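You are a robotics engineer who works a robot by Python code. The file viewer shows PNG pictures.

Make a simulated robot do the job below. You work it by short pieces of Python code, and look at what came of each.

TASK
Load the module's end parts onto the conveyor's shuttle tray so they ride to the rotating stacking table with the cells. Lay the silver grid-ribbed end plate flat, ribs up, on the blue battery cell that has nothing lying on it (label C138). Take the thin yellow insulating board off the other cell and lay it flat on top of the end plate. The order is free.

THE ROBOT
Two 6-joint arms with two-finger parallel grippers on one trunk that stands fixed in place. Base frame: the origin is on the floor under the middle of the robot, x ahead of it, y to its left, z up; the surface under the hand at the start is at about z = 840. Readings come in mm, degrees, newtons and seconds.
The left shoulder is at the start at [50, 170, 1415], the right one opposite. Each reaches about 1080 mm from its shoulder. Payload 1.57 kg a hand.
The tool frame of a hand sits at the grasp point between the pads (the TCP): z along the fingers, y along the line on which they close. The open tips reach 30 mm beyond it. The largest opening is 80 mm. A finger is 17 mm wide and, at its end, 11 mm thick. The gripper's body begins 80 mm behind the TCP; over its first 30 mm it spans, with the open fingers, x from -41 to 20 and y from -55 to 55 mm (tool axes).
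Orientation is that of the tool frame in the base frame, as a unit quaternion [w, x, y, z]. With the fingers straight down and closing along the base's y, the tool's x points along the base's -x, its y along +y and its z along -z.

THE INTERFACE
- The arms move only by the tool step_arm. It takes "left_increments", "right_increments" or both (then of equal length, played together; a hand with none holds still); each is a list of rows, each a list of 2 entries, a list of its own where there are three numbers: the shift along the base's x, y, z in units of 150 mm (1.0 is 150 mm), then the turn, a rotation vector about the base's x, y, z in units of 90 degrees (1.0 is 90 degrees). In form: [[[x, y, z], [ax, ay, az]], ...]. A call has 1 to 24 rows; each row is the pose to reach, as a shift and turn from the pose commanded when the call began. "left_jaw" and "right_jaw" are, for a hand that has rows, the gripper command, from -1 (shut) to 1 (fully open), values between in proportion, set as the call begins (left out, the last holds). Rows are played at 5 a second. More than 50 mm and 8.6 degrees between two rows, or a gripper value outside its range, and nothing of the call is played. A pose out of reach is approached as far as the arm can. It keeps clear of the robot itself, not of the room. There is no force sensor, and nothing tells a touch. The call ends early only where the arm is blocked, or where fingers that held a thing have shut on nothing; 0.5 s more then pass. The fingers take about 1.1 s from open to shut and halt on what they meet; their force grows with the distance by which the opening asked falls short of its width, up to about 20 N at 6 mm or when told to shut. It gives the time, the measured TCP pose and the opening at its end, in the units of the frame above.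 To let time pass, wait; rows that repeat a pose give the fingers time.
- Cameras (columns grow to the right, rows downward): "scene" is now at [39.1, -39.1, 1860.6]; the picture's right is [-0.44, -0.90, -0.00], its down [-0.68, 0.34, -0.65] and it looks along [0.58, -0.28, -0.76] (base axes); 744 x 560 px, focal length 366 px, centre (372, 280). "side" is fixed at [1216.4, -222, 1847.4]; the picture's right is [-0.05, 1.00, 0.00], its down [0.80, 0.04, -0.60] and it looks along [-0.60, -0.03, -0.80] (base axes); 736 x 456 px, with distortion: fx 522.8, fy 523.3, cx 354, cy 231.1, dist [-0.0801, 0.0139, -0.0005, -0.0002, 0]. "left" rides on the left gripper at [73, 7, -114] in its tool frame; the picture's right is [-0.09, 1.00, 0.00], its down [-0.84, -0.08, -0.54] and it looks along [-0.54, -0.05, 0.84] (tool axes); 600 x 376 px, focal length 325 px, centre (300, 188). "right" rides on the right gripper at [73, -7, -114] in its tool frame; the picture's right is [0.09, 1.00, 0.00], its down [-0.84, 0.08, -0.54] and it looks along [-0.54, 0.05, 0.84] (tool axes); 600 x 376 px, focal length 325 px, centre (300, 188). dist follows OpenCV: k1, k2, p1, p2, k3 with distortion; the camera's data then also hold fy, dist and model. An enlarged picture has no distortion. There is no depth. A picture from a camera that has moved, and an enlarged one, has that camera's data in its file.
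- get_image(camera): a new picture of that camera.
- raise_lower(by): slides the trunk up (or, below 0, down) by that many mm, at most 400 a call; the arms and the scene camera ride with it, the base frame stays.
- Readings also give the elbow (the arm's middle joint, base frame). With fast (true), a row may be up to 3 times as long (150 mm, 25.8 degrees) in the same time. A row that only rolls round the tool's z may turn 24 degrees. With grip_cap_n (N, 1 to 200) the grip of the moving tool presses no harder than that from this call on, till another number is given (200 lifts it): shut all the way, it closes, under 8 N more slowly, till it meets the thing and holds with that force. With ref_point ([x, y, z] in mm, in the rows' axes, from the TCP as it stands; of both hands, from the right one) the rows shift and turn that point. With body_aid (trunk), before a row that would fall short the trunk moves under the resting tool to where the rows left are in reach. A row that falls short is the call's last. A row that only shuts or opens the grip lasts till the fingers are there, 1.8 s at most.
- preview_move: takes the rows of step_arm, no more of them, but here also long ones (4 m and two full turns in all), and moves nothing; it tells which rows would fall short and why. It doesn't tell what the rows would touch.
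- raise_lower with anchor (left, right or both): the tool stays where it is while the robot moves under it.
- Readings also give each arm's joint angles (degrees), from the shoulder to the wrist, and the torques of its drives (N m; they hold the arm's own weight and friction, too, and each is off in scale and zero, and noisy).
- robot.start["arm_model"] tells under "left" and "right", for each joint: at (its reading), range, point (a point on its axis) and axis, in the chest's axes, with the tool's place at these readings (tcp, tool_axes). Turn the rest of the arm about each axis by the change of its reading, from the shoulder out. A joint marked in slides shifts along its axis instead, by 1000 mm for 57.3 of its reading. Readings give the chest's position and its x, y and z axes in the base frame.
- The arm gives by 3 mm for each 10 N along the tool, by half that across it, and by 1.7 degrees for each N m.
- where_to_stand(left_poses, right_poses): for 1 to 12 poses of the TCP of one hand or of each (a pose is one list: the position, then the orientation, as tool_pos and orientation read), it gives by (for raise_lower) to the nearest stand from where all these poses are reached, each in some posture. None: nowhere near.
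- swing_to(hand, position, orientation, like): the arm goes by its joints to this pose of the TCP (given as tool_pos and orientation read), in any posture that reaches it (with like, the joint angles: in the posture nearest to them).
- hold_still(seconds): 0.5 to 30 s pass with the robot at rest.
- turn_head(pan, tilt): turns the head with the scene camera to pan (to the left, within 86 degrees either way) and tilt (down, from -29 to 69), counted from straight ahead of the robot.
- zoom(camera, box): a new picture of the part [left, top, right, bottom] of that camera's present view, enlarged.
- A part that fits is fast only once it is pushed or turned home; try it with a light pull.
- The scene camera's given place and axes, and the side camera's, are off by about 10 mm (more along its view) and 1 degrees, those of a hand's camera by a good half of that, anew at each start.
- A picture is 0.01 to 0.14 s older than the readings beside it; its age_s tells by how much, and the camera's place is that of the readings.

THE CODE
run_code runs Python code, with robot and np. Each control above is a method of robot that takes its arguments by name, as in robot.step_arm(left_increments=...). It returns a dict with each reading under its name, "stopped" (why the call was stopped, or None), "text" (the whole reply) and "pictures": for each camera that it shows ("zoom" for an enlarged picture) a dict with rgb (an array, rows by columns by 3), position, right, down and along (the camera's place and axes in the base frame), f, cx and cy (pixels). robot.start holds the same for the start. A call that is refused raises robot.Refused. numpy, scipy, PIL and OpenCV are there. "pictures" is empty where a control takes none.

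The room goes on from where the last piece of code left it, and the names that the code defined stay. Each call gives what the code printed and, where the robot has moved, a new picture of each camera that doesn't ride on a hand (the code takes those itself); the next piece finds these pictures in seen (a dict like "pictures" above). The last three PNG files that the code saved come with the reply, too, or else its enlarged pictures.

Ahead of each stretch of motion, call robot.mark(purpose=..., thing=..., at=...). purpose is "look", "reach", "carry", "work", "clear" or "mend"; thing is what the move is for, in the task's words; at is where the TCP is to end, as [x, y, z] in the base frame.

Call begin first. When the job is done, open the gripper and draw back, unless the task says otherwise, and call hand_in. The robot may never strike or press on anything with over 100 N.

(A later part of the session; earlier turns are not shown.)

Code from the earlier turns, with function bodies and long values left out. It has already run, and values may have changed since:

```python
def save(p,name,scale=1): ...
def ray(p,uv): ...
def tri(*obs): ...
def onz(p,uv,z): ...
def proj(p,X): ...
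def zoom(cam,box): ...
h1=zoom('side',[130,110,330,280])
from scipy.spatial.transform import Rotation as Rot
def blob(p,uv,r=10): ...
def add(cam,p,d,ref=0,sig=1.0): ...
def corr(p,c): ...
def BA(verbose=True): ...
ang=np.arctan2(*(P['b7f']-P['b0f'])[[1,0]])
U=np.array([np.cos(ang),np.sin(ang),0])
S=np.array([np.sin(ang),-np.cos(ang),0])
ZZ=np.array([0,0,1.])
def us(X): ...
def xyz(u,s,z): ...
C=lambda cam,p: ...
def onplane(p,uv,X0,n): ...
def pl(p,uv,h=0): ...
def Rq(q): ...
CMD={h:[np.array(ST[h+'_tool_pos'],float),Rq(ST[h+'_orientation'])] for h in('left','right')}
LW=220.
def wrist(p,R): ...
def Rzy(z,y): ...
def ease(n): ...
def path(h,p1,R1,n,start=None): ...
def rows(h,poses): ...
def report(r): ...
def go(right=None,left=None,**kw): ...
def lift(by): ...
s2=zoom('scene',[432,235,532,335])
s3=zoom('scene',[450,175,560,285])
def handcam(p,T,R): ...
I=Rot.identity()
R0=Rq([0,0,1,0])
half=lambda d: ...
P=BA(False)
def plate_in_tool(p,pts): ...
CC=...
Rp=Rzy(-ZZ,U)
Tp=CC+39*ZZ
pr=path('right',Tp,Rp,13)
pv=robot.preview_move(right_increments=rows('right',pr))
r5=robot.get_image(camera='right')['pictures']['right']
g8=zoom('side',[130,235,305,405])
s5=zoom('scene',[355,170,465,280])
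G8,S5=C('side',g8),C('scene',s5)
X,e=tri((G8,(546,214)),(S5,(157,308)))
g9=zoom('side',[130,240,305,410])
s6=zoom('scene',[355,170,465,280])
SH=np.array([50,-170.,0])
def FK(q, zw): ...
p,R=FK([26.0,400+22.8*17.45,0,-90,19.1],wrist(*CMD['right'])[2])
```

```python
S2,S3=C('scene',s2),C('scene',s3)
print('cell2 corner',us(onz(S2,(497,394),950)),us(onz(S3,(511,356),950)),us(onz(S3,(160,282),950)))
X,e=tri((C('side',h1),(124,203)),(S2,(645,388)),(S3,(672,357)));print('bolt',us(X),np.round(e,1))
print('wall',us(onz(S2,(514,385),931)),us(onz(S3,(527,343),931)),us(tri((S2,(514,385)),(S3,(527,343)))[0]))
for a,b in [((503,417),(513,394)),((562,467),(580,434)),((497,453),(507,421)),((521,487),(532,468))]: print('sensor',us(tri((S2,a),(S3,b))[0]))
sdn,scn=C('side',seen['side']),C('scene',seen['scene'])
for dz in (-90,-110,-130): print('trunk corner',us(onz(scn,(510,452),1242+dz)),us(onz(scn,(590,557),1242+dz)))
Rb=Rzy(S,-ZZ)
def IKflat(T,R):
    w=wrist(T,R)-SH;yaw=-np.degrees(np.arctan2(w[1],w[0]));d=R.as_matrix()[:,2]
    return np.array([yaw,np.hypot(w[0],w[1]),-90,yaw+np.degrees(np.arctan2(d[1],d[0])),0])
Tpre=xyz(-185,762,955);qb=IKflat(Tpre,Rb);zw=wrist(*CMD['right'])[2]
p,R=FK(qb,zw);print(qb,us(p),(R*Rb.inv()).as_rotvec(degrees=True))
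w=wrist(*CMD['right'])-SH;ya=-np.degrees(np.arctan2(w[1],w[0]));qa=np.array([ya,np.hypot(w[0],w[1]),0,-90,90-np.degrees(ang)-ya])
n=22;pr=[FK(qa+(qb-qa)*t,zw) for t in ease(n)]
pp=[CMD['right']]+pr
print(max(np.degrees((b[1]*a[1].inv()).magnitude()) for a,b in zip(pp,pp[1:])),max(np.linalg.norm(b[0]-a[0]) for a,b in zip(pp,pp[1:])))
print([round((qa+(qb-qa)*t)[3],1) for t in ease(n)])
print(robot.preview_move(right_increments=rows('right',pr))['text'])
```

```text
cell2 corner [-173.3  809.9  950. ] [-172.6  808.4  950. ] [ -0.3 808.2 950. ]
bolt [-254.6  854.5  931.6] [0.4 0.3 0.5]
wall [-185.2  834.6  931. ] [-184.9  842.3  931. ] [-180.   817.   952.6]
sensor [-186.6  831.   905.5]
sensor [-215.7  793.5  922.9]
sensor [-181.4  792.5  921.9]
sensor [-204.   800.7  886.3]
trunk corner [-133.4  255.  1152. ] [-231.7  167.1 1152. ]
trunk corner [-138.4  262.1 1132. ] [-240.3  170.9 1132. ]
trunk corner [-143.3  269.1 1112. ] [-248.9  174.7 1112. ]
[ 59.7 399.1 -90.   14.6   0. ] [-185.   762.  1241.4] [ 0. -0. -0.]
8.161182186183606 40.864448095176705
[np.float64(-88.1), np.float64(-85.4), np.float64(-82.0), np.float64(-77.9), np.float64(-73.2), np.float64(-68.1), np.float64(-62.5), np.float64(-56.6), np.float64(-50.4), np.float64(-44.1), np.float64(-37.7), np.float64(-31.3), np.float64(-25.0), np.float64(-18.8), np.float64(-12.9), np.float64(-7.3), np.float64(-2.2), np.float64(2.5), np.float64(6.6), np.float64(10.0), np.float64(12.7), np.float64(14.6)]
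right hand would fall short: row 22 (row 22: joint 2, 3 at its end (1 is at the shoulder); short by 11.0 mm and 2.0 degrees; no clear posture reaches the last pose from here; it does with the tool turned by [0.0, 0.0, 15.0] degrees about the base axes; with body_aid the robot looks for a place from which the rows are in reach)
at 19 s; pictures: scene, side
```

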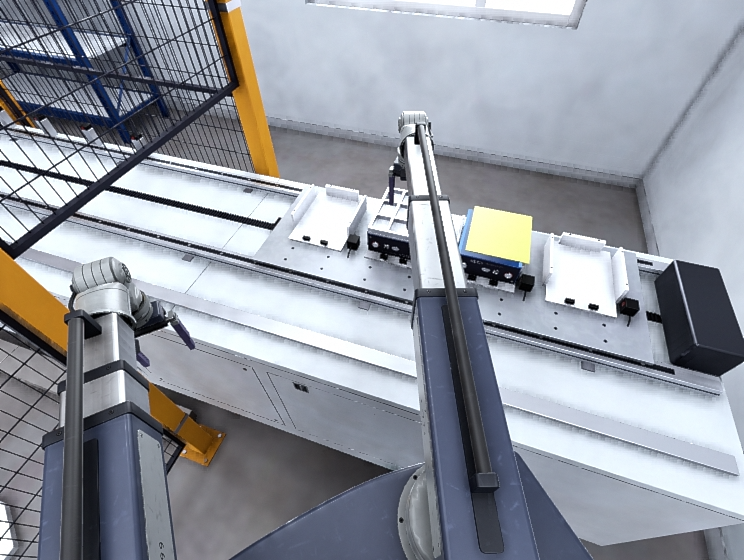

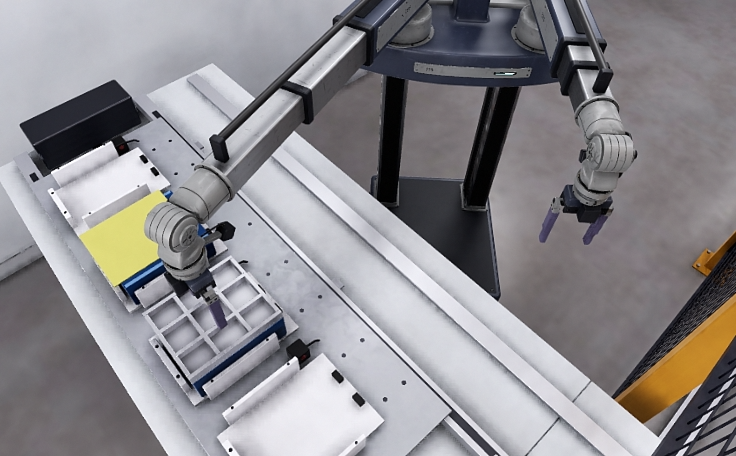

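```python
Tpre=xyz(-193,782,954);qb=IKflat(Tpre,Rb);print(qb)
pr=[FK(qa+(qb-qa)*t,zw) for t in ease(22)]
pv=robot.preview_move(right_increments=rows('right',pr));print(pv['text'])
if pv['text'].startswith('every'):
    robot.mark(purpose='reach',thing='thin yellow insulating board',at=xyz(-185,832,953).tolist())
    r=go(pr,right_jaw=-0.6)
    print(r['text'])
    r6=robot.get_image(camera='right')['pictures']['right'];save(r6,'a.png',2)
    l6=robot.get_image(camera='left')['pictures']['left'];save(l6,'b.png',1.5)
```

```text
[ 60.1 420.5 -90.   15.    0. ]
every row is in reach
t 23.9 stopped None | R [413.8, -689.9, 1241.5] us [-193.6  780.9 1241.5] cmd [-193.   782.  1241.4] w 16.0
  rot err [0.14, -0.12, 0.02] q [60.3, 0.0, 0.6, 0.6, -90.0, 15.1, 0.3] tau [-0.39, 0.19, -0.04, -0.01, 0.18, -0.14, 0.03] chest [-1.3, -0.3, 1240.1] L [568.6, 170.5, 1020.8]
clock: 23.9
left_tool_pos: [568.6, 170.5, 1020.8]
left_orientation: [-0.001, 0.0, 1.0, 0.002]
left_width: 80.0
left_joint angles: [0.0, 0.0, 2.6, 4.2, 0.0, -90.0, 0.0]
left_joint torques: [-0.11, -0.08, -0.13, -0.15, 0.01, 0.0, 0.0]
left_elbow: [467.6, 165.7, 1242.1]
right_tool_pos: [413.8, -689.9, 1241.5]
right_orientation: [0.271, -0.269, 0.654, -0.653]
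right_width: 16.0
right_joint angles: [60.3, 0.0, 0.6, 0.6, -90.0, 15.1, 0.3]
right_joint torques: [-0.39, 0.19, -0.04, -0.01, 0.18, -0.14, 0.03]
right_elbow: [210.6, -449.7, 1242.6]
right joints allow a turn about the tool's z of: [170.0, -170.0]
trunk travel left (down, up): [-747.0, 223.0]
chest position: [-1.3, -0.3, 1240.1]
chest axes: [[1.0, 0.0, 0.0], [0.0, 1.0, 0.0005], [0.0, -0.0005, 1.0]]
head pan, tilt: [-26.1, 49.6]
at 24 s; pictures: scene, side, a.png, b.png
```

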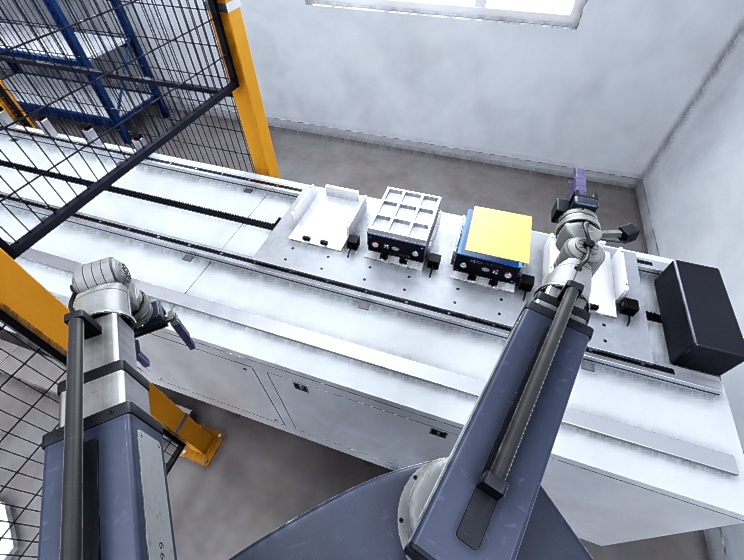

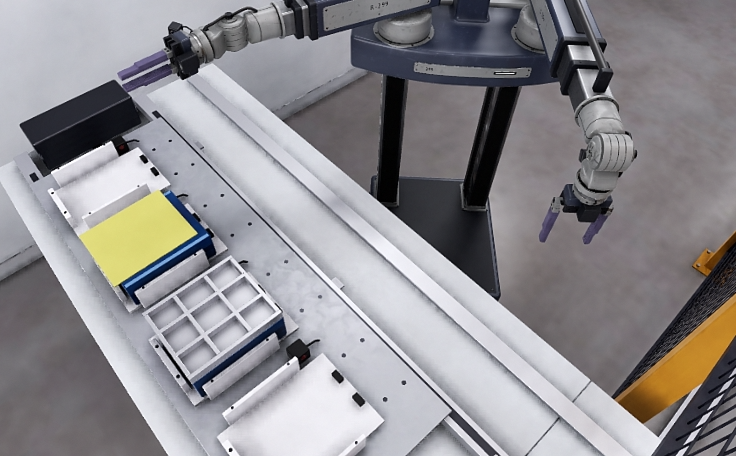

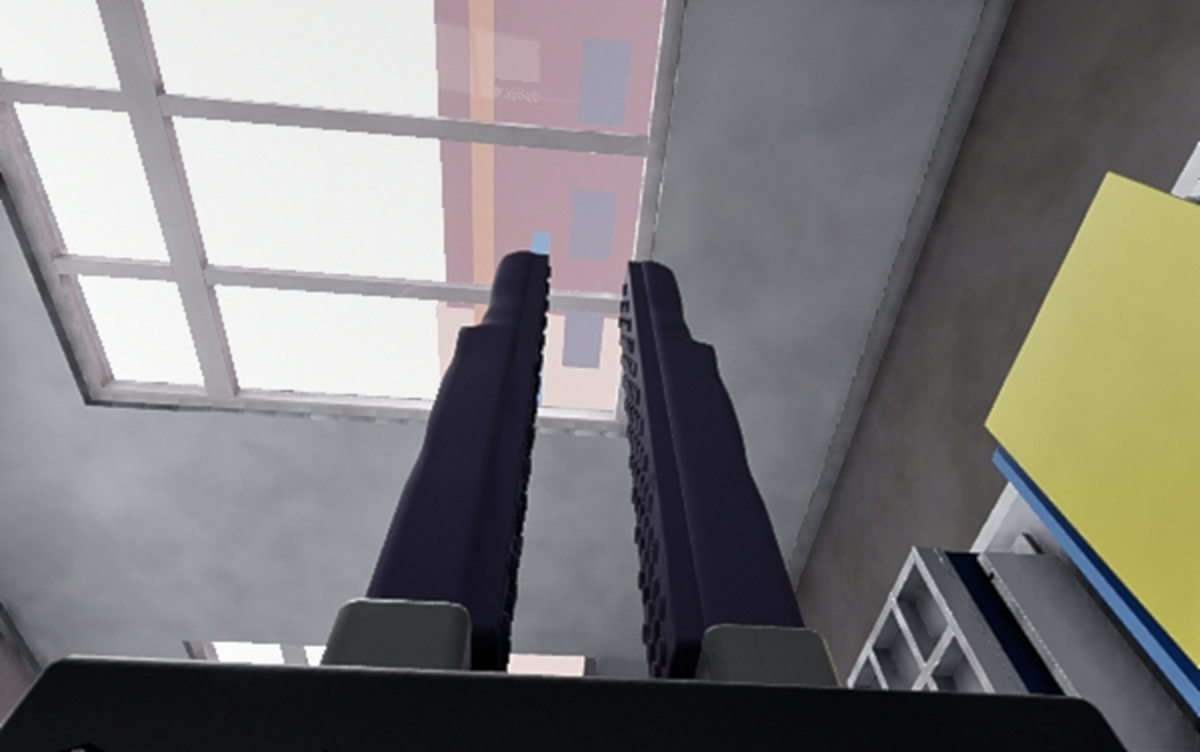

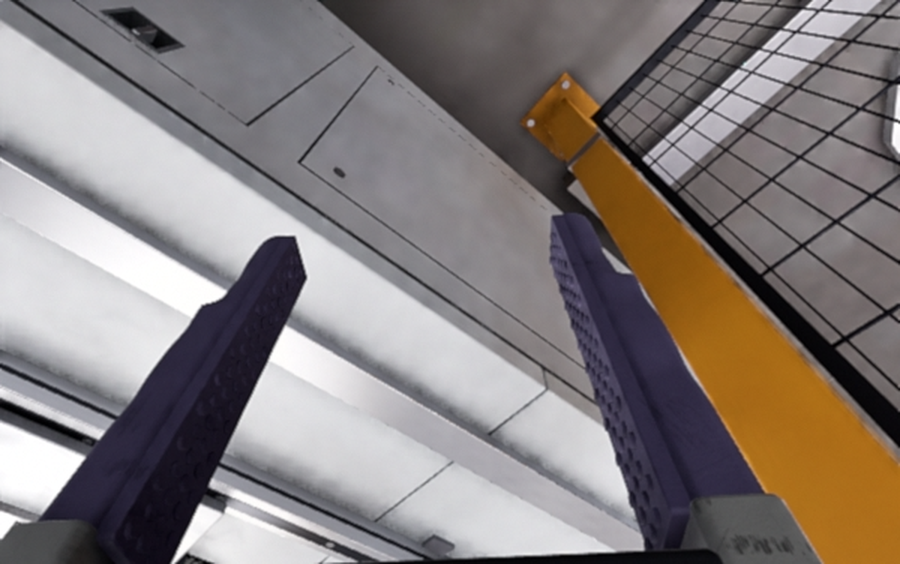

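```python
g10=zoom('side',[130,240,305,410]);s7=zoom('scene',[355,175,455,275]);save(g10,'b.png');save(s7,'c.png')
q=C('right',handcam(r6,np.zeros(3),I))
print([onplane(q,np.array(uv)/2,np.array([8.3,0,0]),np.array([1.,0,0])) for uv in [(628,262),(670,270),(682,300),(692,340),(714,347),(740,430),(549,255),(498,262),(484,322),(460,330)]])
T6=CMD['right'][0].copy()
r=lift(954.5-CMD['right'][0][2])
r7=robot.get_image(camera='right')['pictures']['right'];save(r7,'a.png',2)
```

```text
[array([ 8.3,  9. , 29.1]), array([ 8.3, 18.3, 26.3]), array([ 8.3, 19.2, 11.2]), array([ 8.3, 19. , -5.4]), array([ 8.3, 22.7, -7.4]), array([  8.3,  22.6, -32. ]), array([ 8.3, -8.9, 29.6]), array([  8.3, -19.6,  23.5]), array([  8.3, -18.9,  -4.1]), array([  8.3, -22.6,  -7.6])]
t 27.8 stopped None | R [413.9, -691.7, 954.0] us [-194.8  782.2  954. ] cmd [-193.   782.   954.5] w 16.0
  rot err [-0.04, -0.11, -0.06] q [60.3, 0.0, 0.6, 0.6, -89.5, 15.1, -0.5] tau [0.41, 0.18, 0.45, 0.5, 0.18, 0.11, 0.05] chest [-0.3, 0.1, 954.1] L [567.1, 169.6, 733.7]
at 28 s; pictures: scene, side, b.png, c.png, a.png
```

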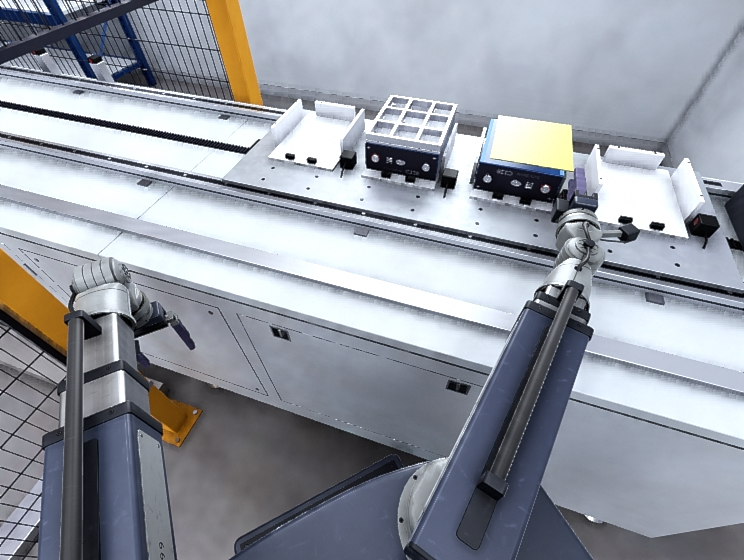

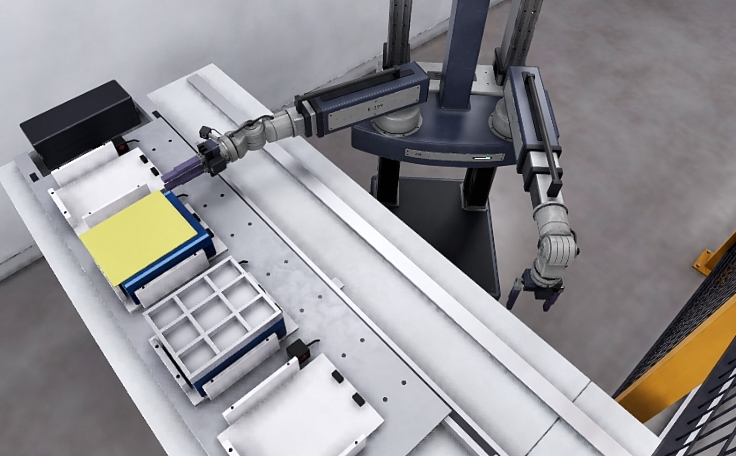

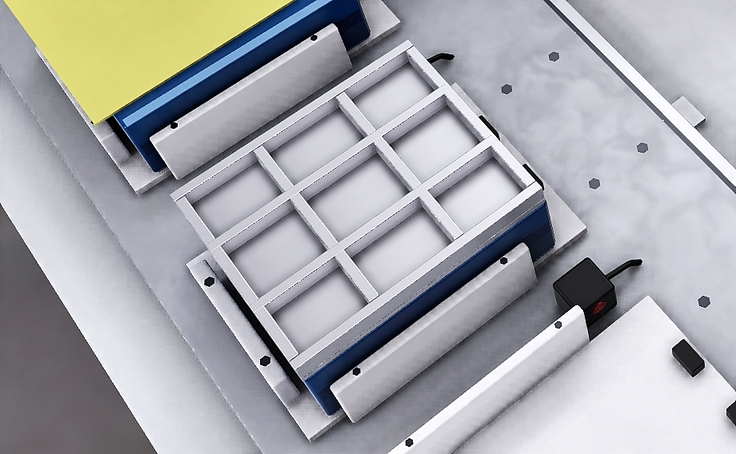

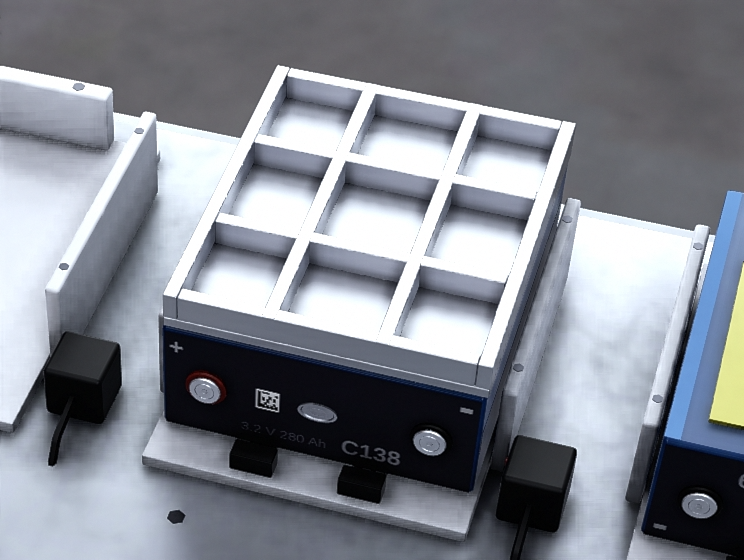

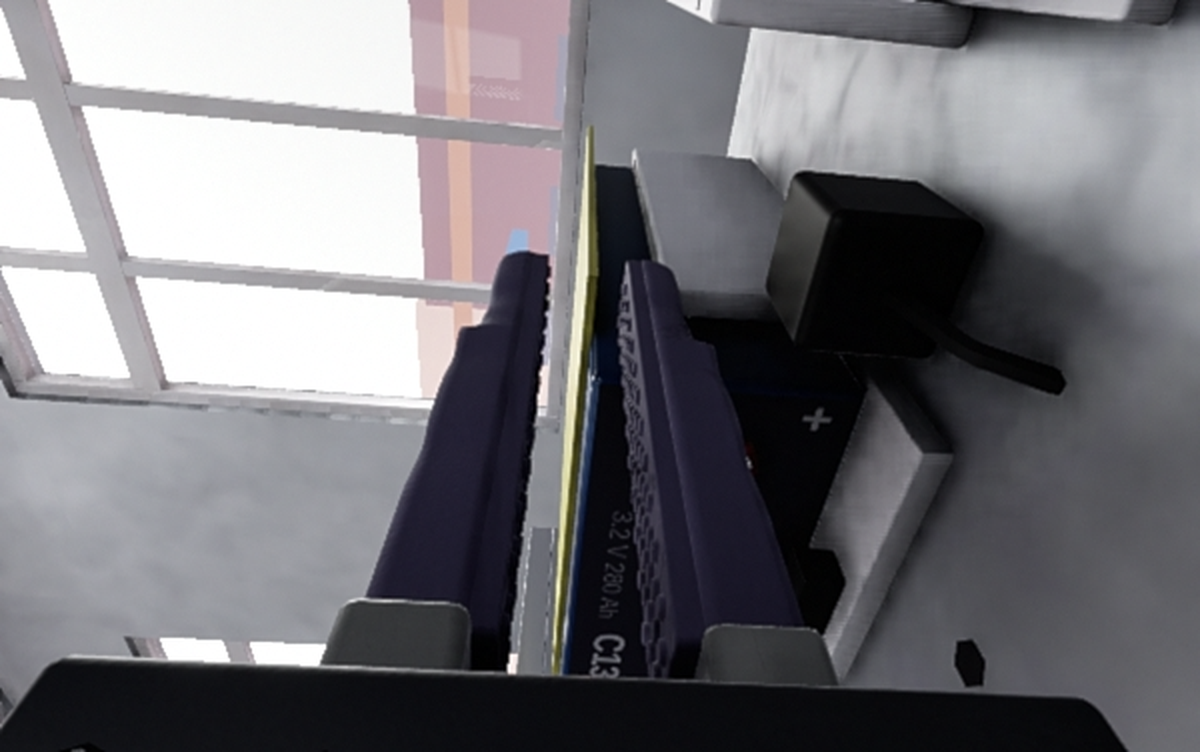

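```python
T7=xyz(-193.8,781.7,954.2)
w1=zoom('right',[250,50,400,210]);save(w1,'a.png',2)
s8=zoom('scene',[540,140,610,210]);save(s8,'b.png')
g11=zoom('side',[145,145,225,215]);save(g11,'c.png')
G10,S7=C('side',g10),C('scene',s7)
PL=[]
for a,b in [((408,40),(492,367)),((541,184),(163,295)),((295,369),(278,65)),((171,194),(576,123))]:
    X,e=tri((G10,a),(S7,b));print('plate',us(X),np.round(e,1));PL.append(X)
PL=np.array(PL)
W1=C('right',handcam(w1,T7,Rb))
for n,X in [('y0',P['y0']),('y3',P['y3']),('cell',xyz(-174,808,950))]: print(n,2*proj(W1,X))
```

```text
plate [ 89.9 809.  971.9] [0.1 0.1]
plate [261.3 807.6 973.4] [0.9 0.9]
plate [ 261.9 1012.2  972.7] [0.2 0.2]
plate [  89.1 1011.4  972.9] [0.3 0.3]
y0 [452.3 413.1]
y3 [454.8  50.9]
cell [474.3 638.7]
at 28 s; pictures: a.png, b.png, c.png
```

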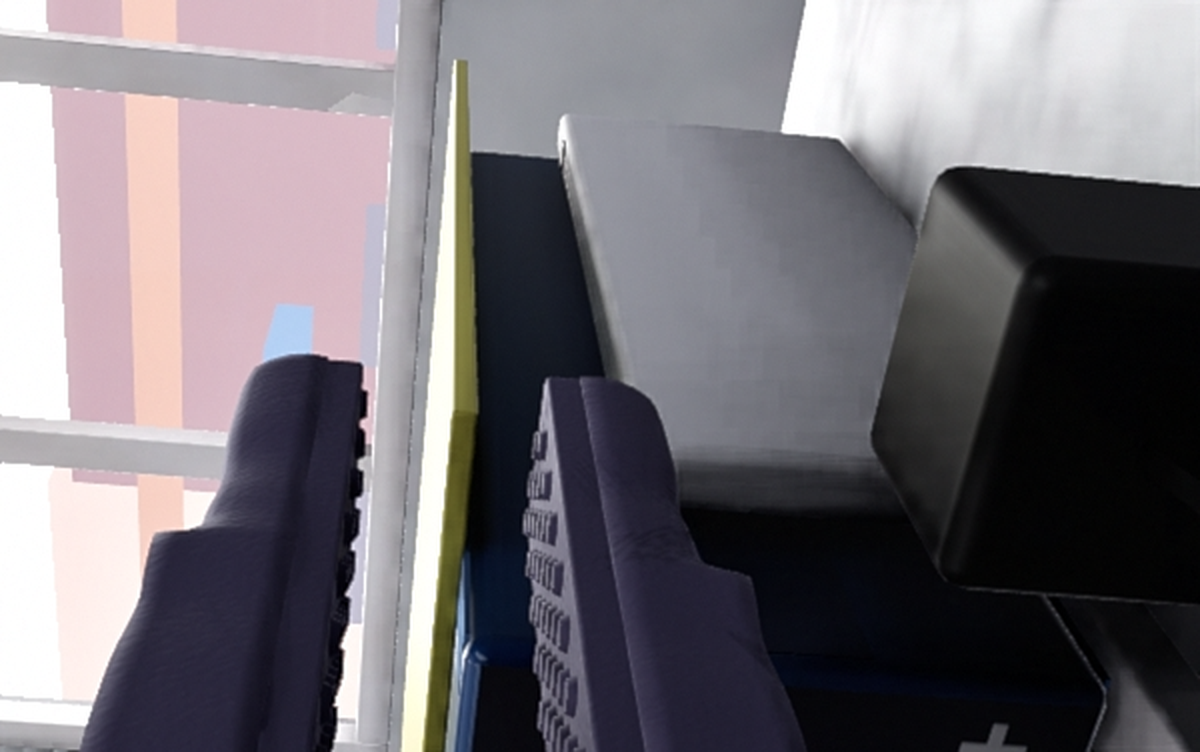

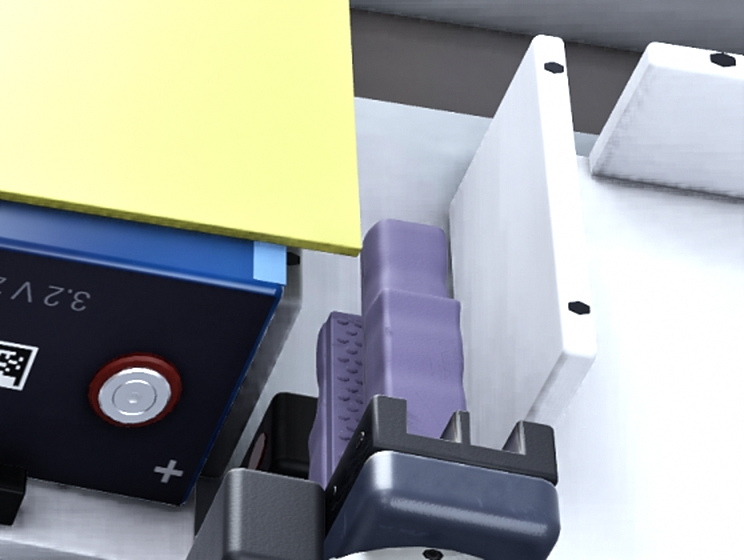

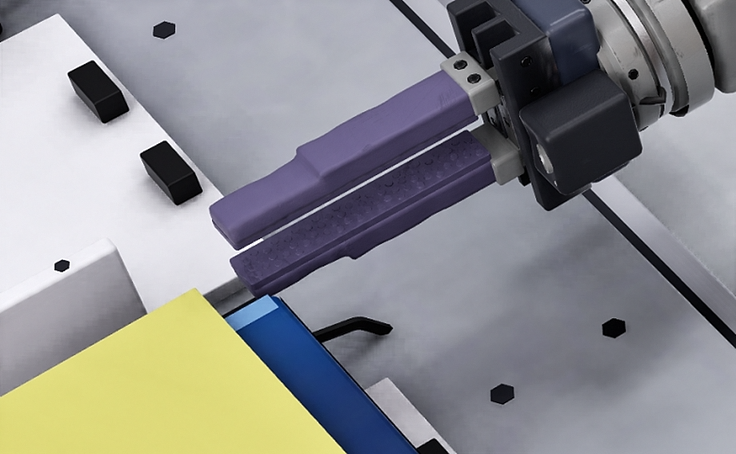

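```python
S8,G11=C('scene',s8),C('side',g11)
def show(n,*o):
    X,e=tri(*o);print(n,us(X),np.round(e,1));return X
Y0=show('y0',(W1,(227.5,205.5)),(S8,(361,249)),(G11,(196,288)))
show('y0 2',(W1,(227.5,205.5)),(G11,(196,288)))
show('cell',(W1,(233,320)),(S8,(285,283)),(G11,(268,295)))
show('cell 2',(W1,(233,320)),(G11,(268,295)))
show('lower +x',(W1,(273,189)),(G11,(229,259)))
show('lower -x',(S8,(330,312)),(G11,(250,285)))
print('lower -x on z',us(onz(G11,(250,285),945.3)),us(onz(S8,(330,312),945.3)),'upper',us(onz(G11,(237,250),963.1)))
print('board bottom',us(onplane(W1,(239,206.5),Y0,S)))
for uv in [(565,116),(620,375),(680,462)]: print('wall',us(onplane(W1,np.array(uv)/2,xyz(-186,0,0),U)))
for uv in [(500,668),(1100,692)]: print('cell edge',us(onplane(W1,np.array(uv)/2,xyz(0,808,0),S)))
print('cell side scene',us(onplane(S8,(278,300),xyz(0,808.5,0),S)),us(onplane(S8,(196,490),xyz(0,808.5,0),S)))
print('sensor top',[us(onplane(W1,np.array(uv)/2,xyz(0,801,0),S)) for uv in [(1035,265),(945,578)]])
print('bolt',us(onz(S8,(292,258),931.6)))
```

```text
y0 [-190.5  827.9  953.1] [0.3 0.1 0.2]
y0 2 [-190.4  828.   953.2] [0.3 0.3]
cell [-172.5  809.8  950.7] [0.1 0.  0.1]
cell 2 [-172.5  809.9  950.7] [0.1 0.1]
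lower +x [-202.5  810.4  945.5] [0.1 0.1]
lower -x [-186.4  810.8  944.4] [0.5 0.5]
lower -x on z [-186.2  811.   945.3] [-185.6  808.7  945.3] upper [-186.6  810.2  963.1]
board bottom [-190.7  827.9  950.8]
wall [-186.   986.7  931. ]
wall [-186.   853.5  932.1]
wall [-186.   829.2  927.5]
cell edge [-170.6  808.   947. ]
cell edge [-172.5  808.   882.3]
cell side scene [-172.4  808.5  946.3] [-173.9  808.5  885. ]
sensor top [array([-220.1,  801. ,  905.5]), array([-188.9,  801. ,  905.5])]
bolt [-181.6  854.1  931.6]
at 28 s; pictures: none, as the robot has not moved
```

```python
Tb=CMD['right'][0]+10.2*U+50*S
robot.mark(purpose='reach',thing='thin yellow insulating board',at=Tb.tolist())
r=go(path('right',Tb,Rb,5))
w2=zoom('right',[230,70,410,260]);save(w2,'a.png',2)
s9=zoom('scene',[535,135,605,205]);save(s9,'b.png')
g12=zoom('side',[135,150,215,220]);save(g12,'c.png')
```

```text
t 29.8 stopped None | R [456.0, -720.4, 954.1] us [-185.2  832.2  954.1] cmd [-182.8  832.   954.5] w 16.0
  rot err [-0.07, -0.03, 0.02] q [57.4, 0.0, 1.9, 1.9, -89.8, 12.3, -0.2] tau [-0.34, 0.18, -0.08, 0.03, 0.17, -0.14, 0.02] chest [-0.3, 0.1, 954.1] L [567.1, 169.5, 733.7]
at 30 s; pictures: scene, side, a.png, b.png, c.png
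```

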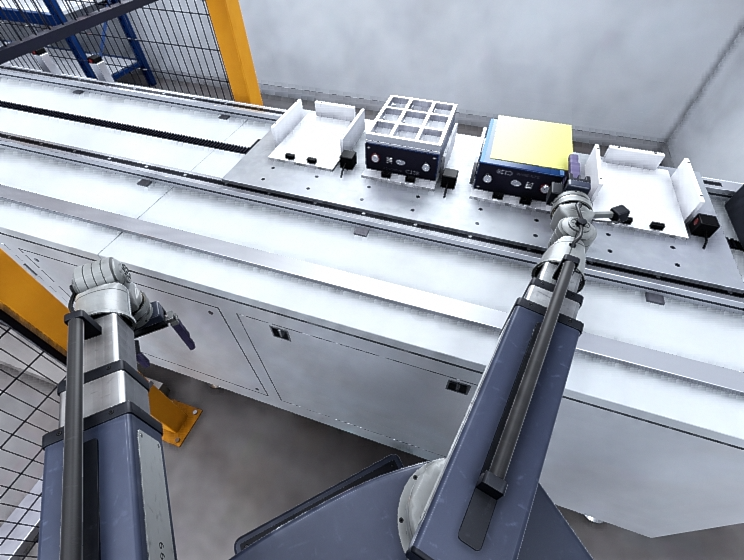

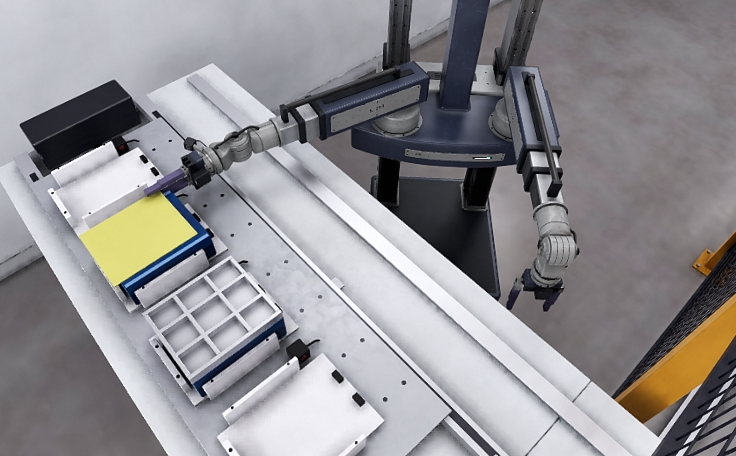

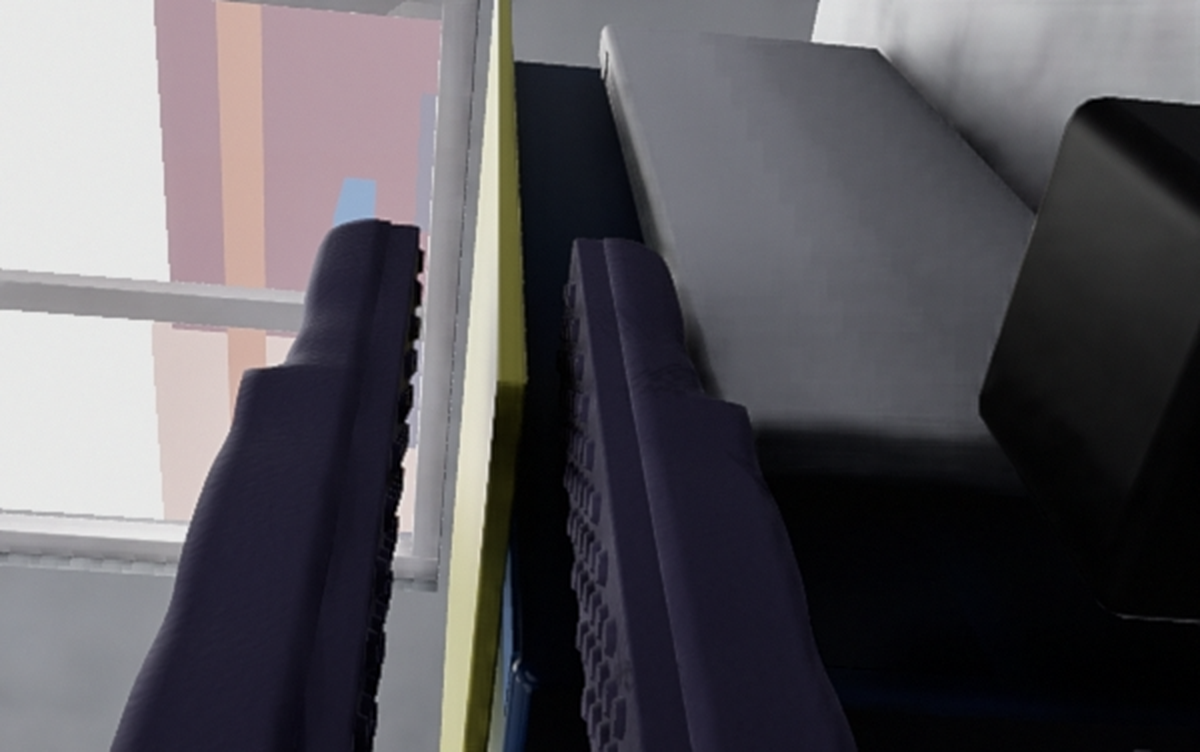

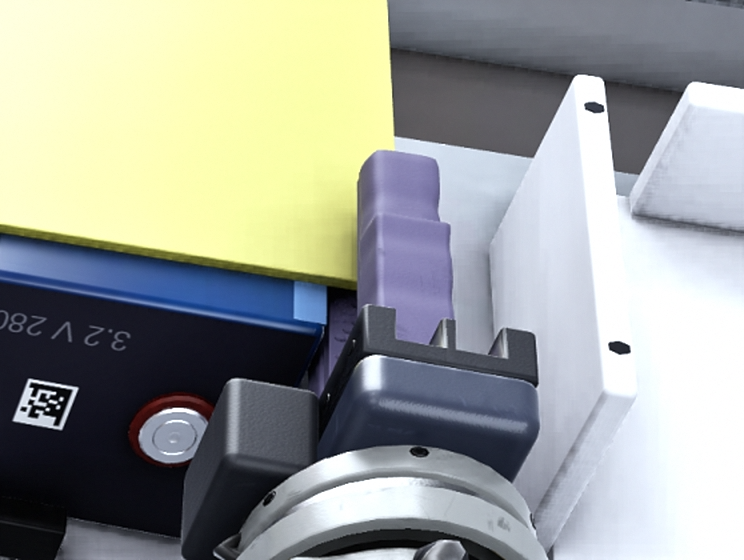

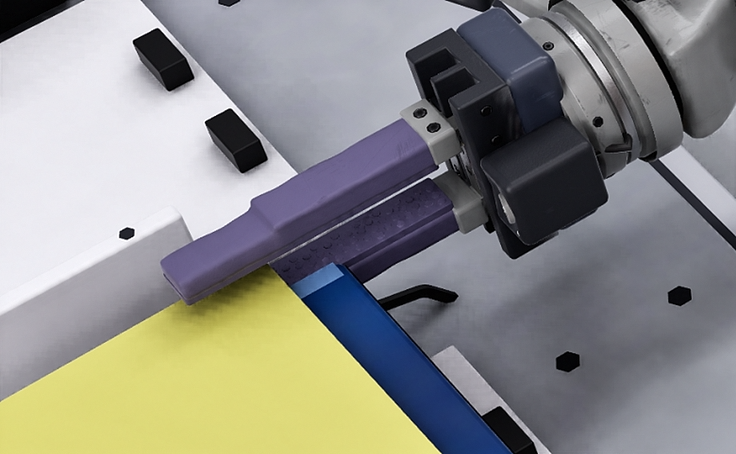

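```python
fu=us(onz(C('side',g12),(188,306),963.1));print(fu)
if fu[0]>-178.5:
    r=go([CMD['right']],right_jaw=-1)
    robot.mark(purpose='carry',thing='thin yellow insulating board',at=xyz(78,813,975).tolist())
    r=lift(45)
    r8=robot.get_image(camera='right')['pictures']['right'];save(r8,'a.png',2)
    s10=zoom('scene',[470,95,600,215]);save(s10,'b.png')
    g13=zoom('side',[55,155,225,315]);save(g13,'c.png')
```

```text
[-176.4  860.6  963.1]
t 30.6 stopped None | R [456.1, -720.5, 952.6] us [-185.2  832.4  952.6] cmd [-182.8  832.   954.5] w 2.6
  rot err [0.15, 0.06, 0.05] q [57.5, 0.0, 1.9, 1.9, -90.2, 12.4, 0.3] tau [0.1, 0.18, 0.09, 0.23, 0.17, -0.04, 0.02] chest [-0.2, -0.0, 954.1] L [567.2, 169.5, 733.6]
t 31.9 stopped None | R [456.2, -718.4, 996.9] us [-183.6  831.   996.9] cmd [-182.8  832.   999.5] w 2.6
  rot err [0.01, 0.18, 0.02] q [57.4, 0.0, 1.9, 1.9, -91.3, 12.3, 1.0] tau [-0.16, 0.19, 0.11, 0.21, 0.54, -0.18, 0.14] chest [0.0, -1.7, 999.4] L [568.5, 170.3, 778.2]
at 32 s; pictures: scene, side, a.png, b.png, c.png
```

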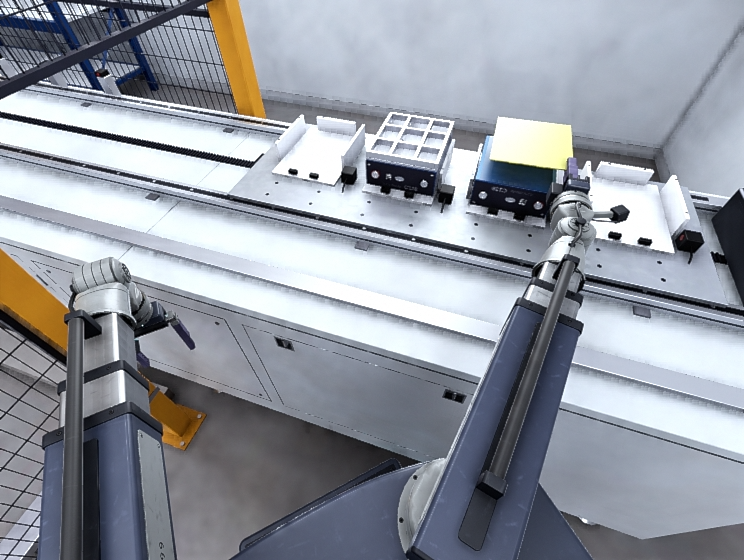

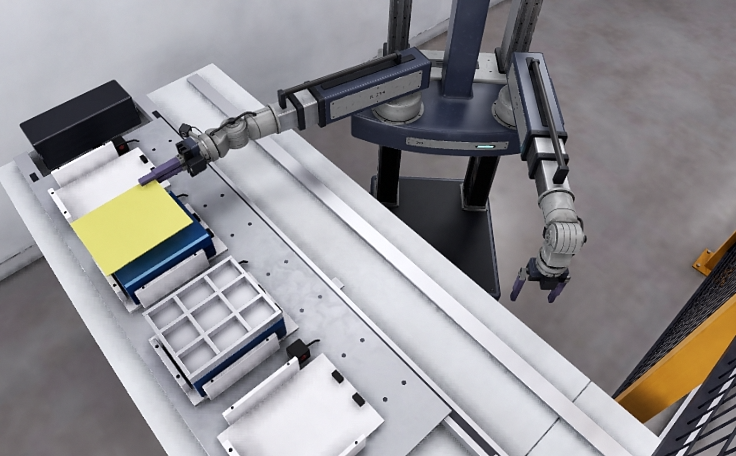

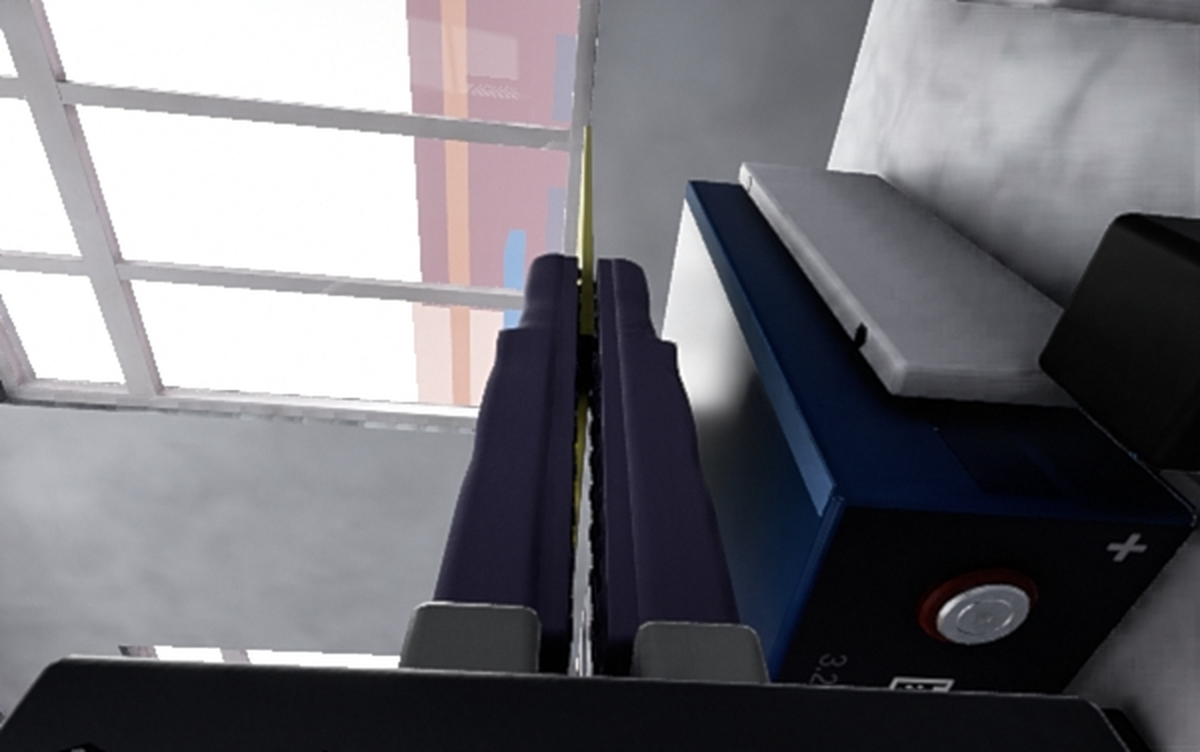

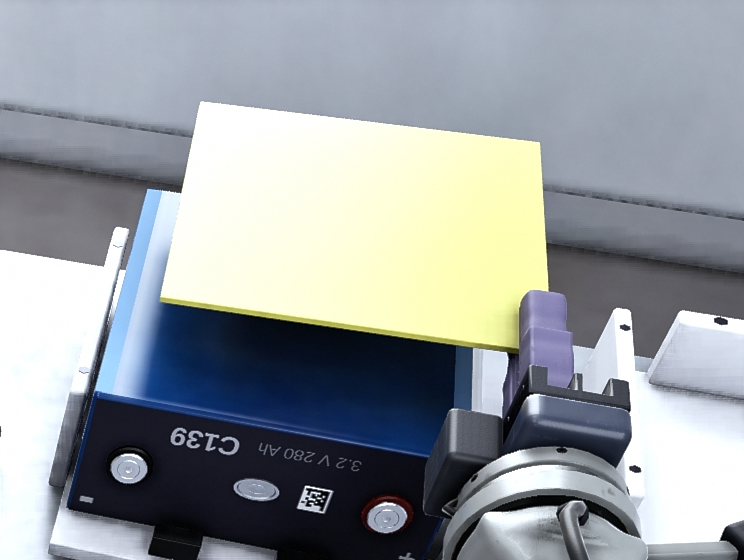

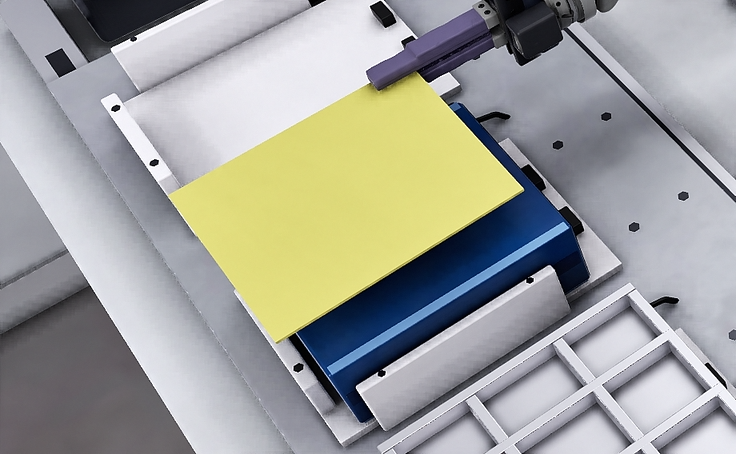

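```python
S10,G13=C('scene',s10),C('side',g13)
B=[show(n,(G13,a),(S10,b)) for n,a,b in [('y1',(524,190),(160,297)),('y2',(276,340),(201,101)),('y3',(168,195),(540,143))]]
Rc=Rot.from_rotvec(-0.5*ZZ,degrees=True)*Rot.from_rotvec(-0.27*U,degrees=True)*Rb
print(us(Rc.as_matrix()[:,2]))
w0=wrist(*CMD['right']);Tc=CMD['right'][0]+263.0*U-17.3*S;w1_=wrist(Tc,Rc);w1_[2]=w0[2]
for n in (11,12,13):
    print(n,[round(IKflat(w0+(w1_-w0)*t-1.5*U+LW*Rc.as_matrix()[:,2],Rc)[3],1) for t in ease(n)])
def score(n):
    a=np.array([IKflat(w0+(w1_-w0)*t-1.5*U+LW*Rc.as_matrix()[:,2],Rc)[3] for t in ease(n)]);return np.abs(np.r_[a,(a[1:]+a[:-1])/2]).min()
n=max((10,11,12,13),key=score);print(n,score(n))
pr=[[w0+(w1_-w0)*t+LW*Rc.as_matrix()[:,2],Rc] for t in ease(n)]
pv=robot.preview_move(right_increments=rows('right',pr));print(pv['text'])
if pv['text'].startswith('every') and min(b[2] for b in B)>986:
    r=go(pr)
    r9=robot.get_image(camera='right')['pictures']['right'];save(r9,'a.png',2)
    s11=zoom('scene',[355,90,485,210]);save(s11,'b.png')
    g14=zoom('side',[115,225,295,400]);save(g14,'c.png')
```

```text
y1 [-18.  826.6 994.8] [0.1 0.1]
y2 [ -16.6 1024.7  995.4] [0.6 0.6]
y3 [-188.2 1027.8  997.3] [0.3 0.3]
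[-0.  1.  0.]
11 [np.float64(10.5), np.float64(8.2), np.float64(5.1), np.float64(1.4), np.float64(-2.6), np.float64(-6.7), np.float64(-10.8), np.float64(-14.4), np.float64(-17.5), np.float64(-19.8), np.float64(-21.1)]
12 [np.float64(10.6), np.float64(8.6), np.float64(5.9), np.float64(2.7), np.float64(-0.9), np.float64(-4.7), np.float64(-8.5), np.float64(-12.0), np.float64(-15.2), np.float64(-17.9), np.float64(-19.9), np.float64(-21.1)]
13 [np.float64(10.7), np.float64(9.0), np.float64(6.6), np.float64(3.7), np.float64(0.5), np.float64(-2.9), np.float64(-6.4), np.float64(-9.9), np.float64(-13.1), np.float64(-15.9), np.float64(-18.3), np.float64(-20.0), np.float64(-21.1)]
12 0.8938381590165321
every row is in reach
t 34.6 stopped None | R [632.3, -521.6, 997.7] us [ 80.  815.8 997.7] cmd [  80.2  814.7 1000.5] w 2.6
  rot err [0.43, 0.03, 0.26] q [24.5, 0.0, 2.0, 2.0, -89.7, -20.9, 0.0] tau [0.44, 0.19, -0.28, -0.17, -0.36, 0.11, 0.13] chest [0.3, -1.3, 999.5] L [568.7, 170.3, 778.0]
at 35 s; pictures: scene, side, a.png, b.png, c.png
```

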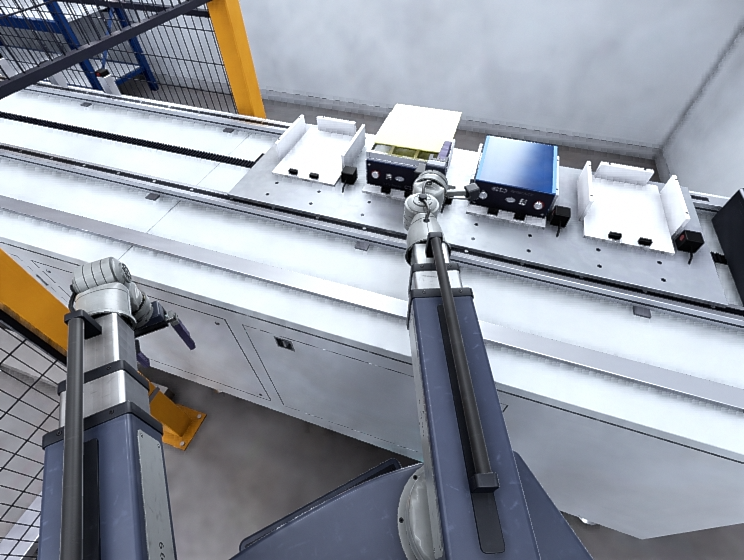

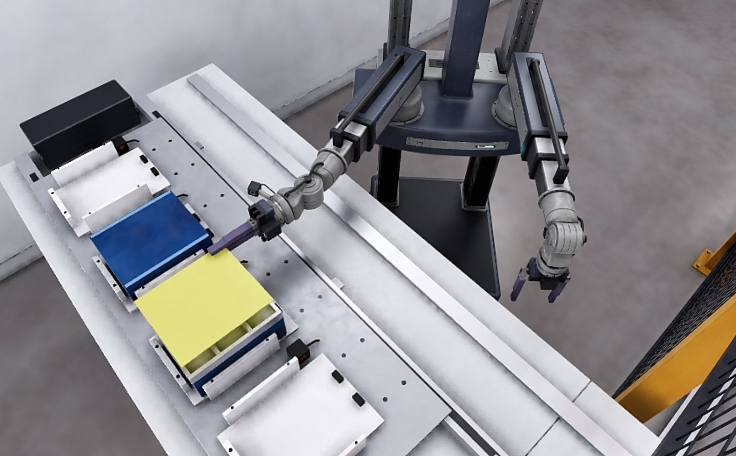

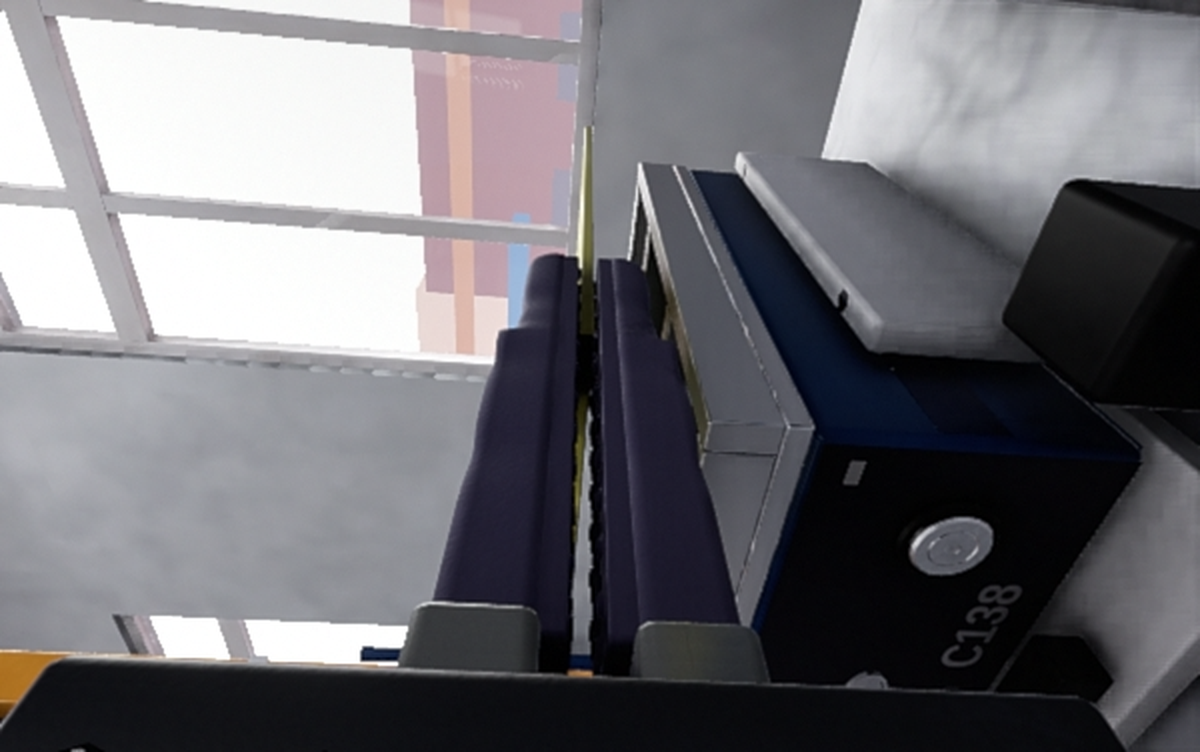

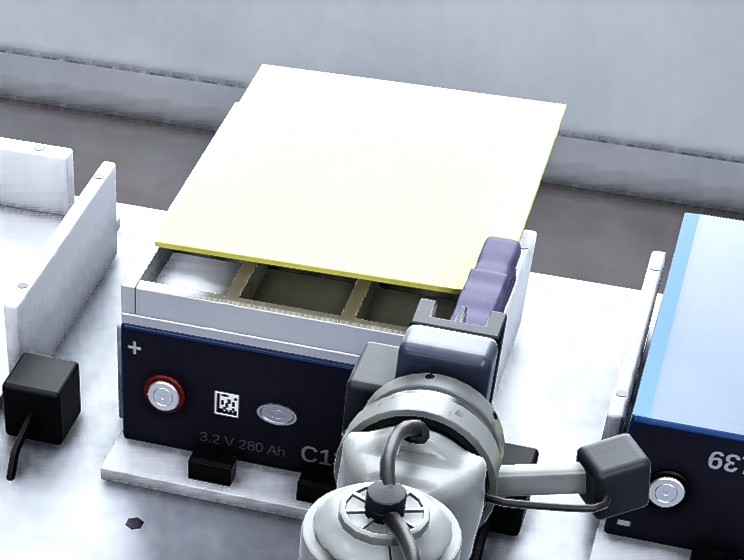

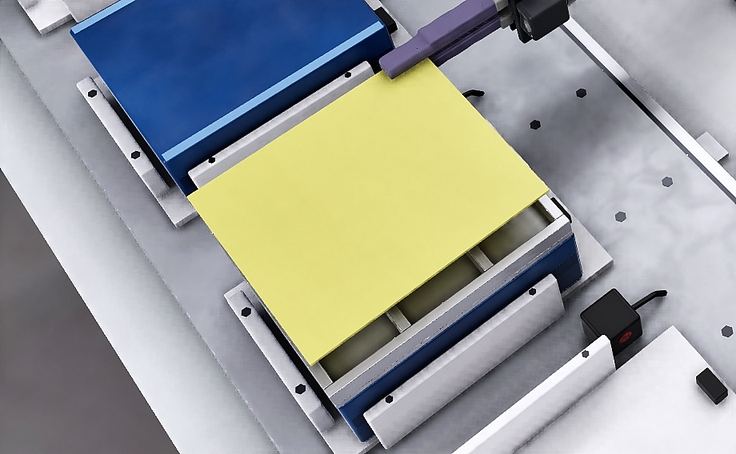

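```python
S11,G14=C('scene',s11),C('side',g14)
B=[show(n,(G14,a),(S11,b)) for n,a,b in [('y1',(549,190),(155,242)),('y2',(309,363),(262,64)),('y3',(187,195),(567,103))]]
show('plate p1',(G14,(568,217)),(S11,(121,284)))
print('finger',us(onz(G14,(392,80),1000.5)))
H9=C('right',handcam(r9,xyz(79,814.3,998.3),Rc))
print(us(onplane(H9,(355,210),xyz(0,808,0),S)),us(onplane(H9,(319,81.5),xyz(0,1012,0),S)))
g15=zoom('side',[195,228,255,278]);G15=C('side',g15)
for u in (85,87,89): print(u,proj(G15,xyz(u,843.5,1000.5)))
```

```text
y1 [245.2 811.  997.3] [0.2 0.2]
y2 [ 246.1 1010.   998. ] [1.2 1.2]
y3 [  74.8 1010.8 1000.1] [0.4 0.4]
plate p1 [261.3 807.9 973.7] [1.2 1.2]
finger [  87.7  844.8 1000.5]
[ 87.6 808.  973.1] [  89.3 1012.   974.7]
85 [251.  246.9]
87 [256.  252.6]
89 [261.  258.3]
at 35 s; pictures: 092_zoom.png
```

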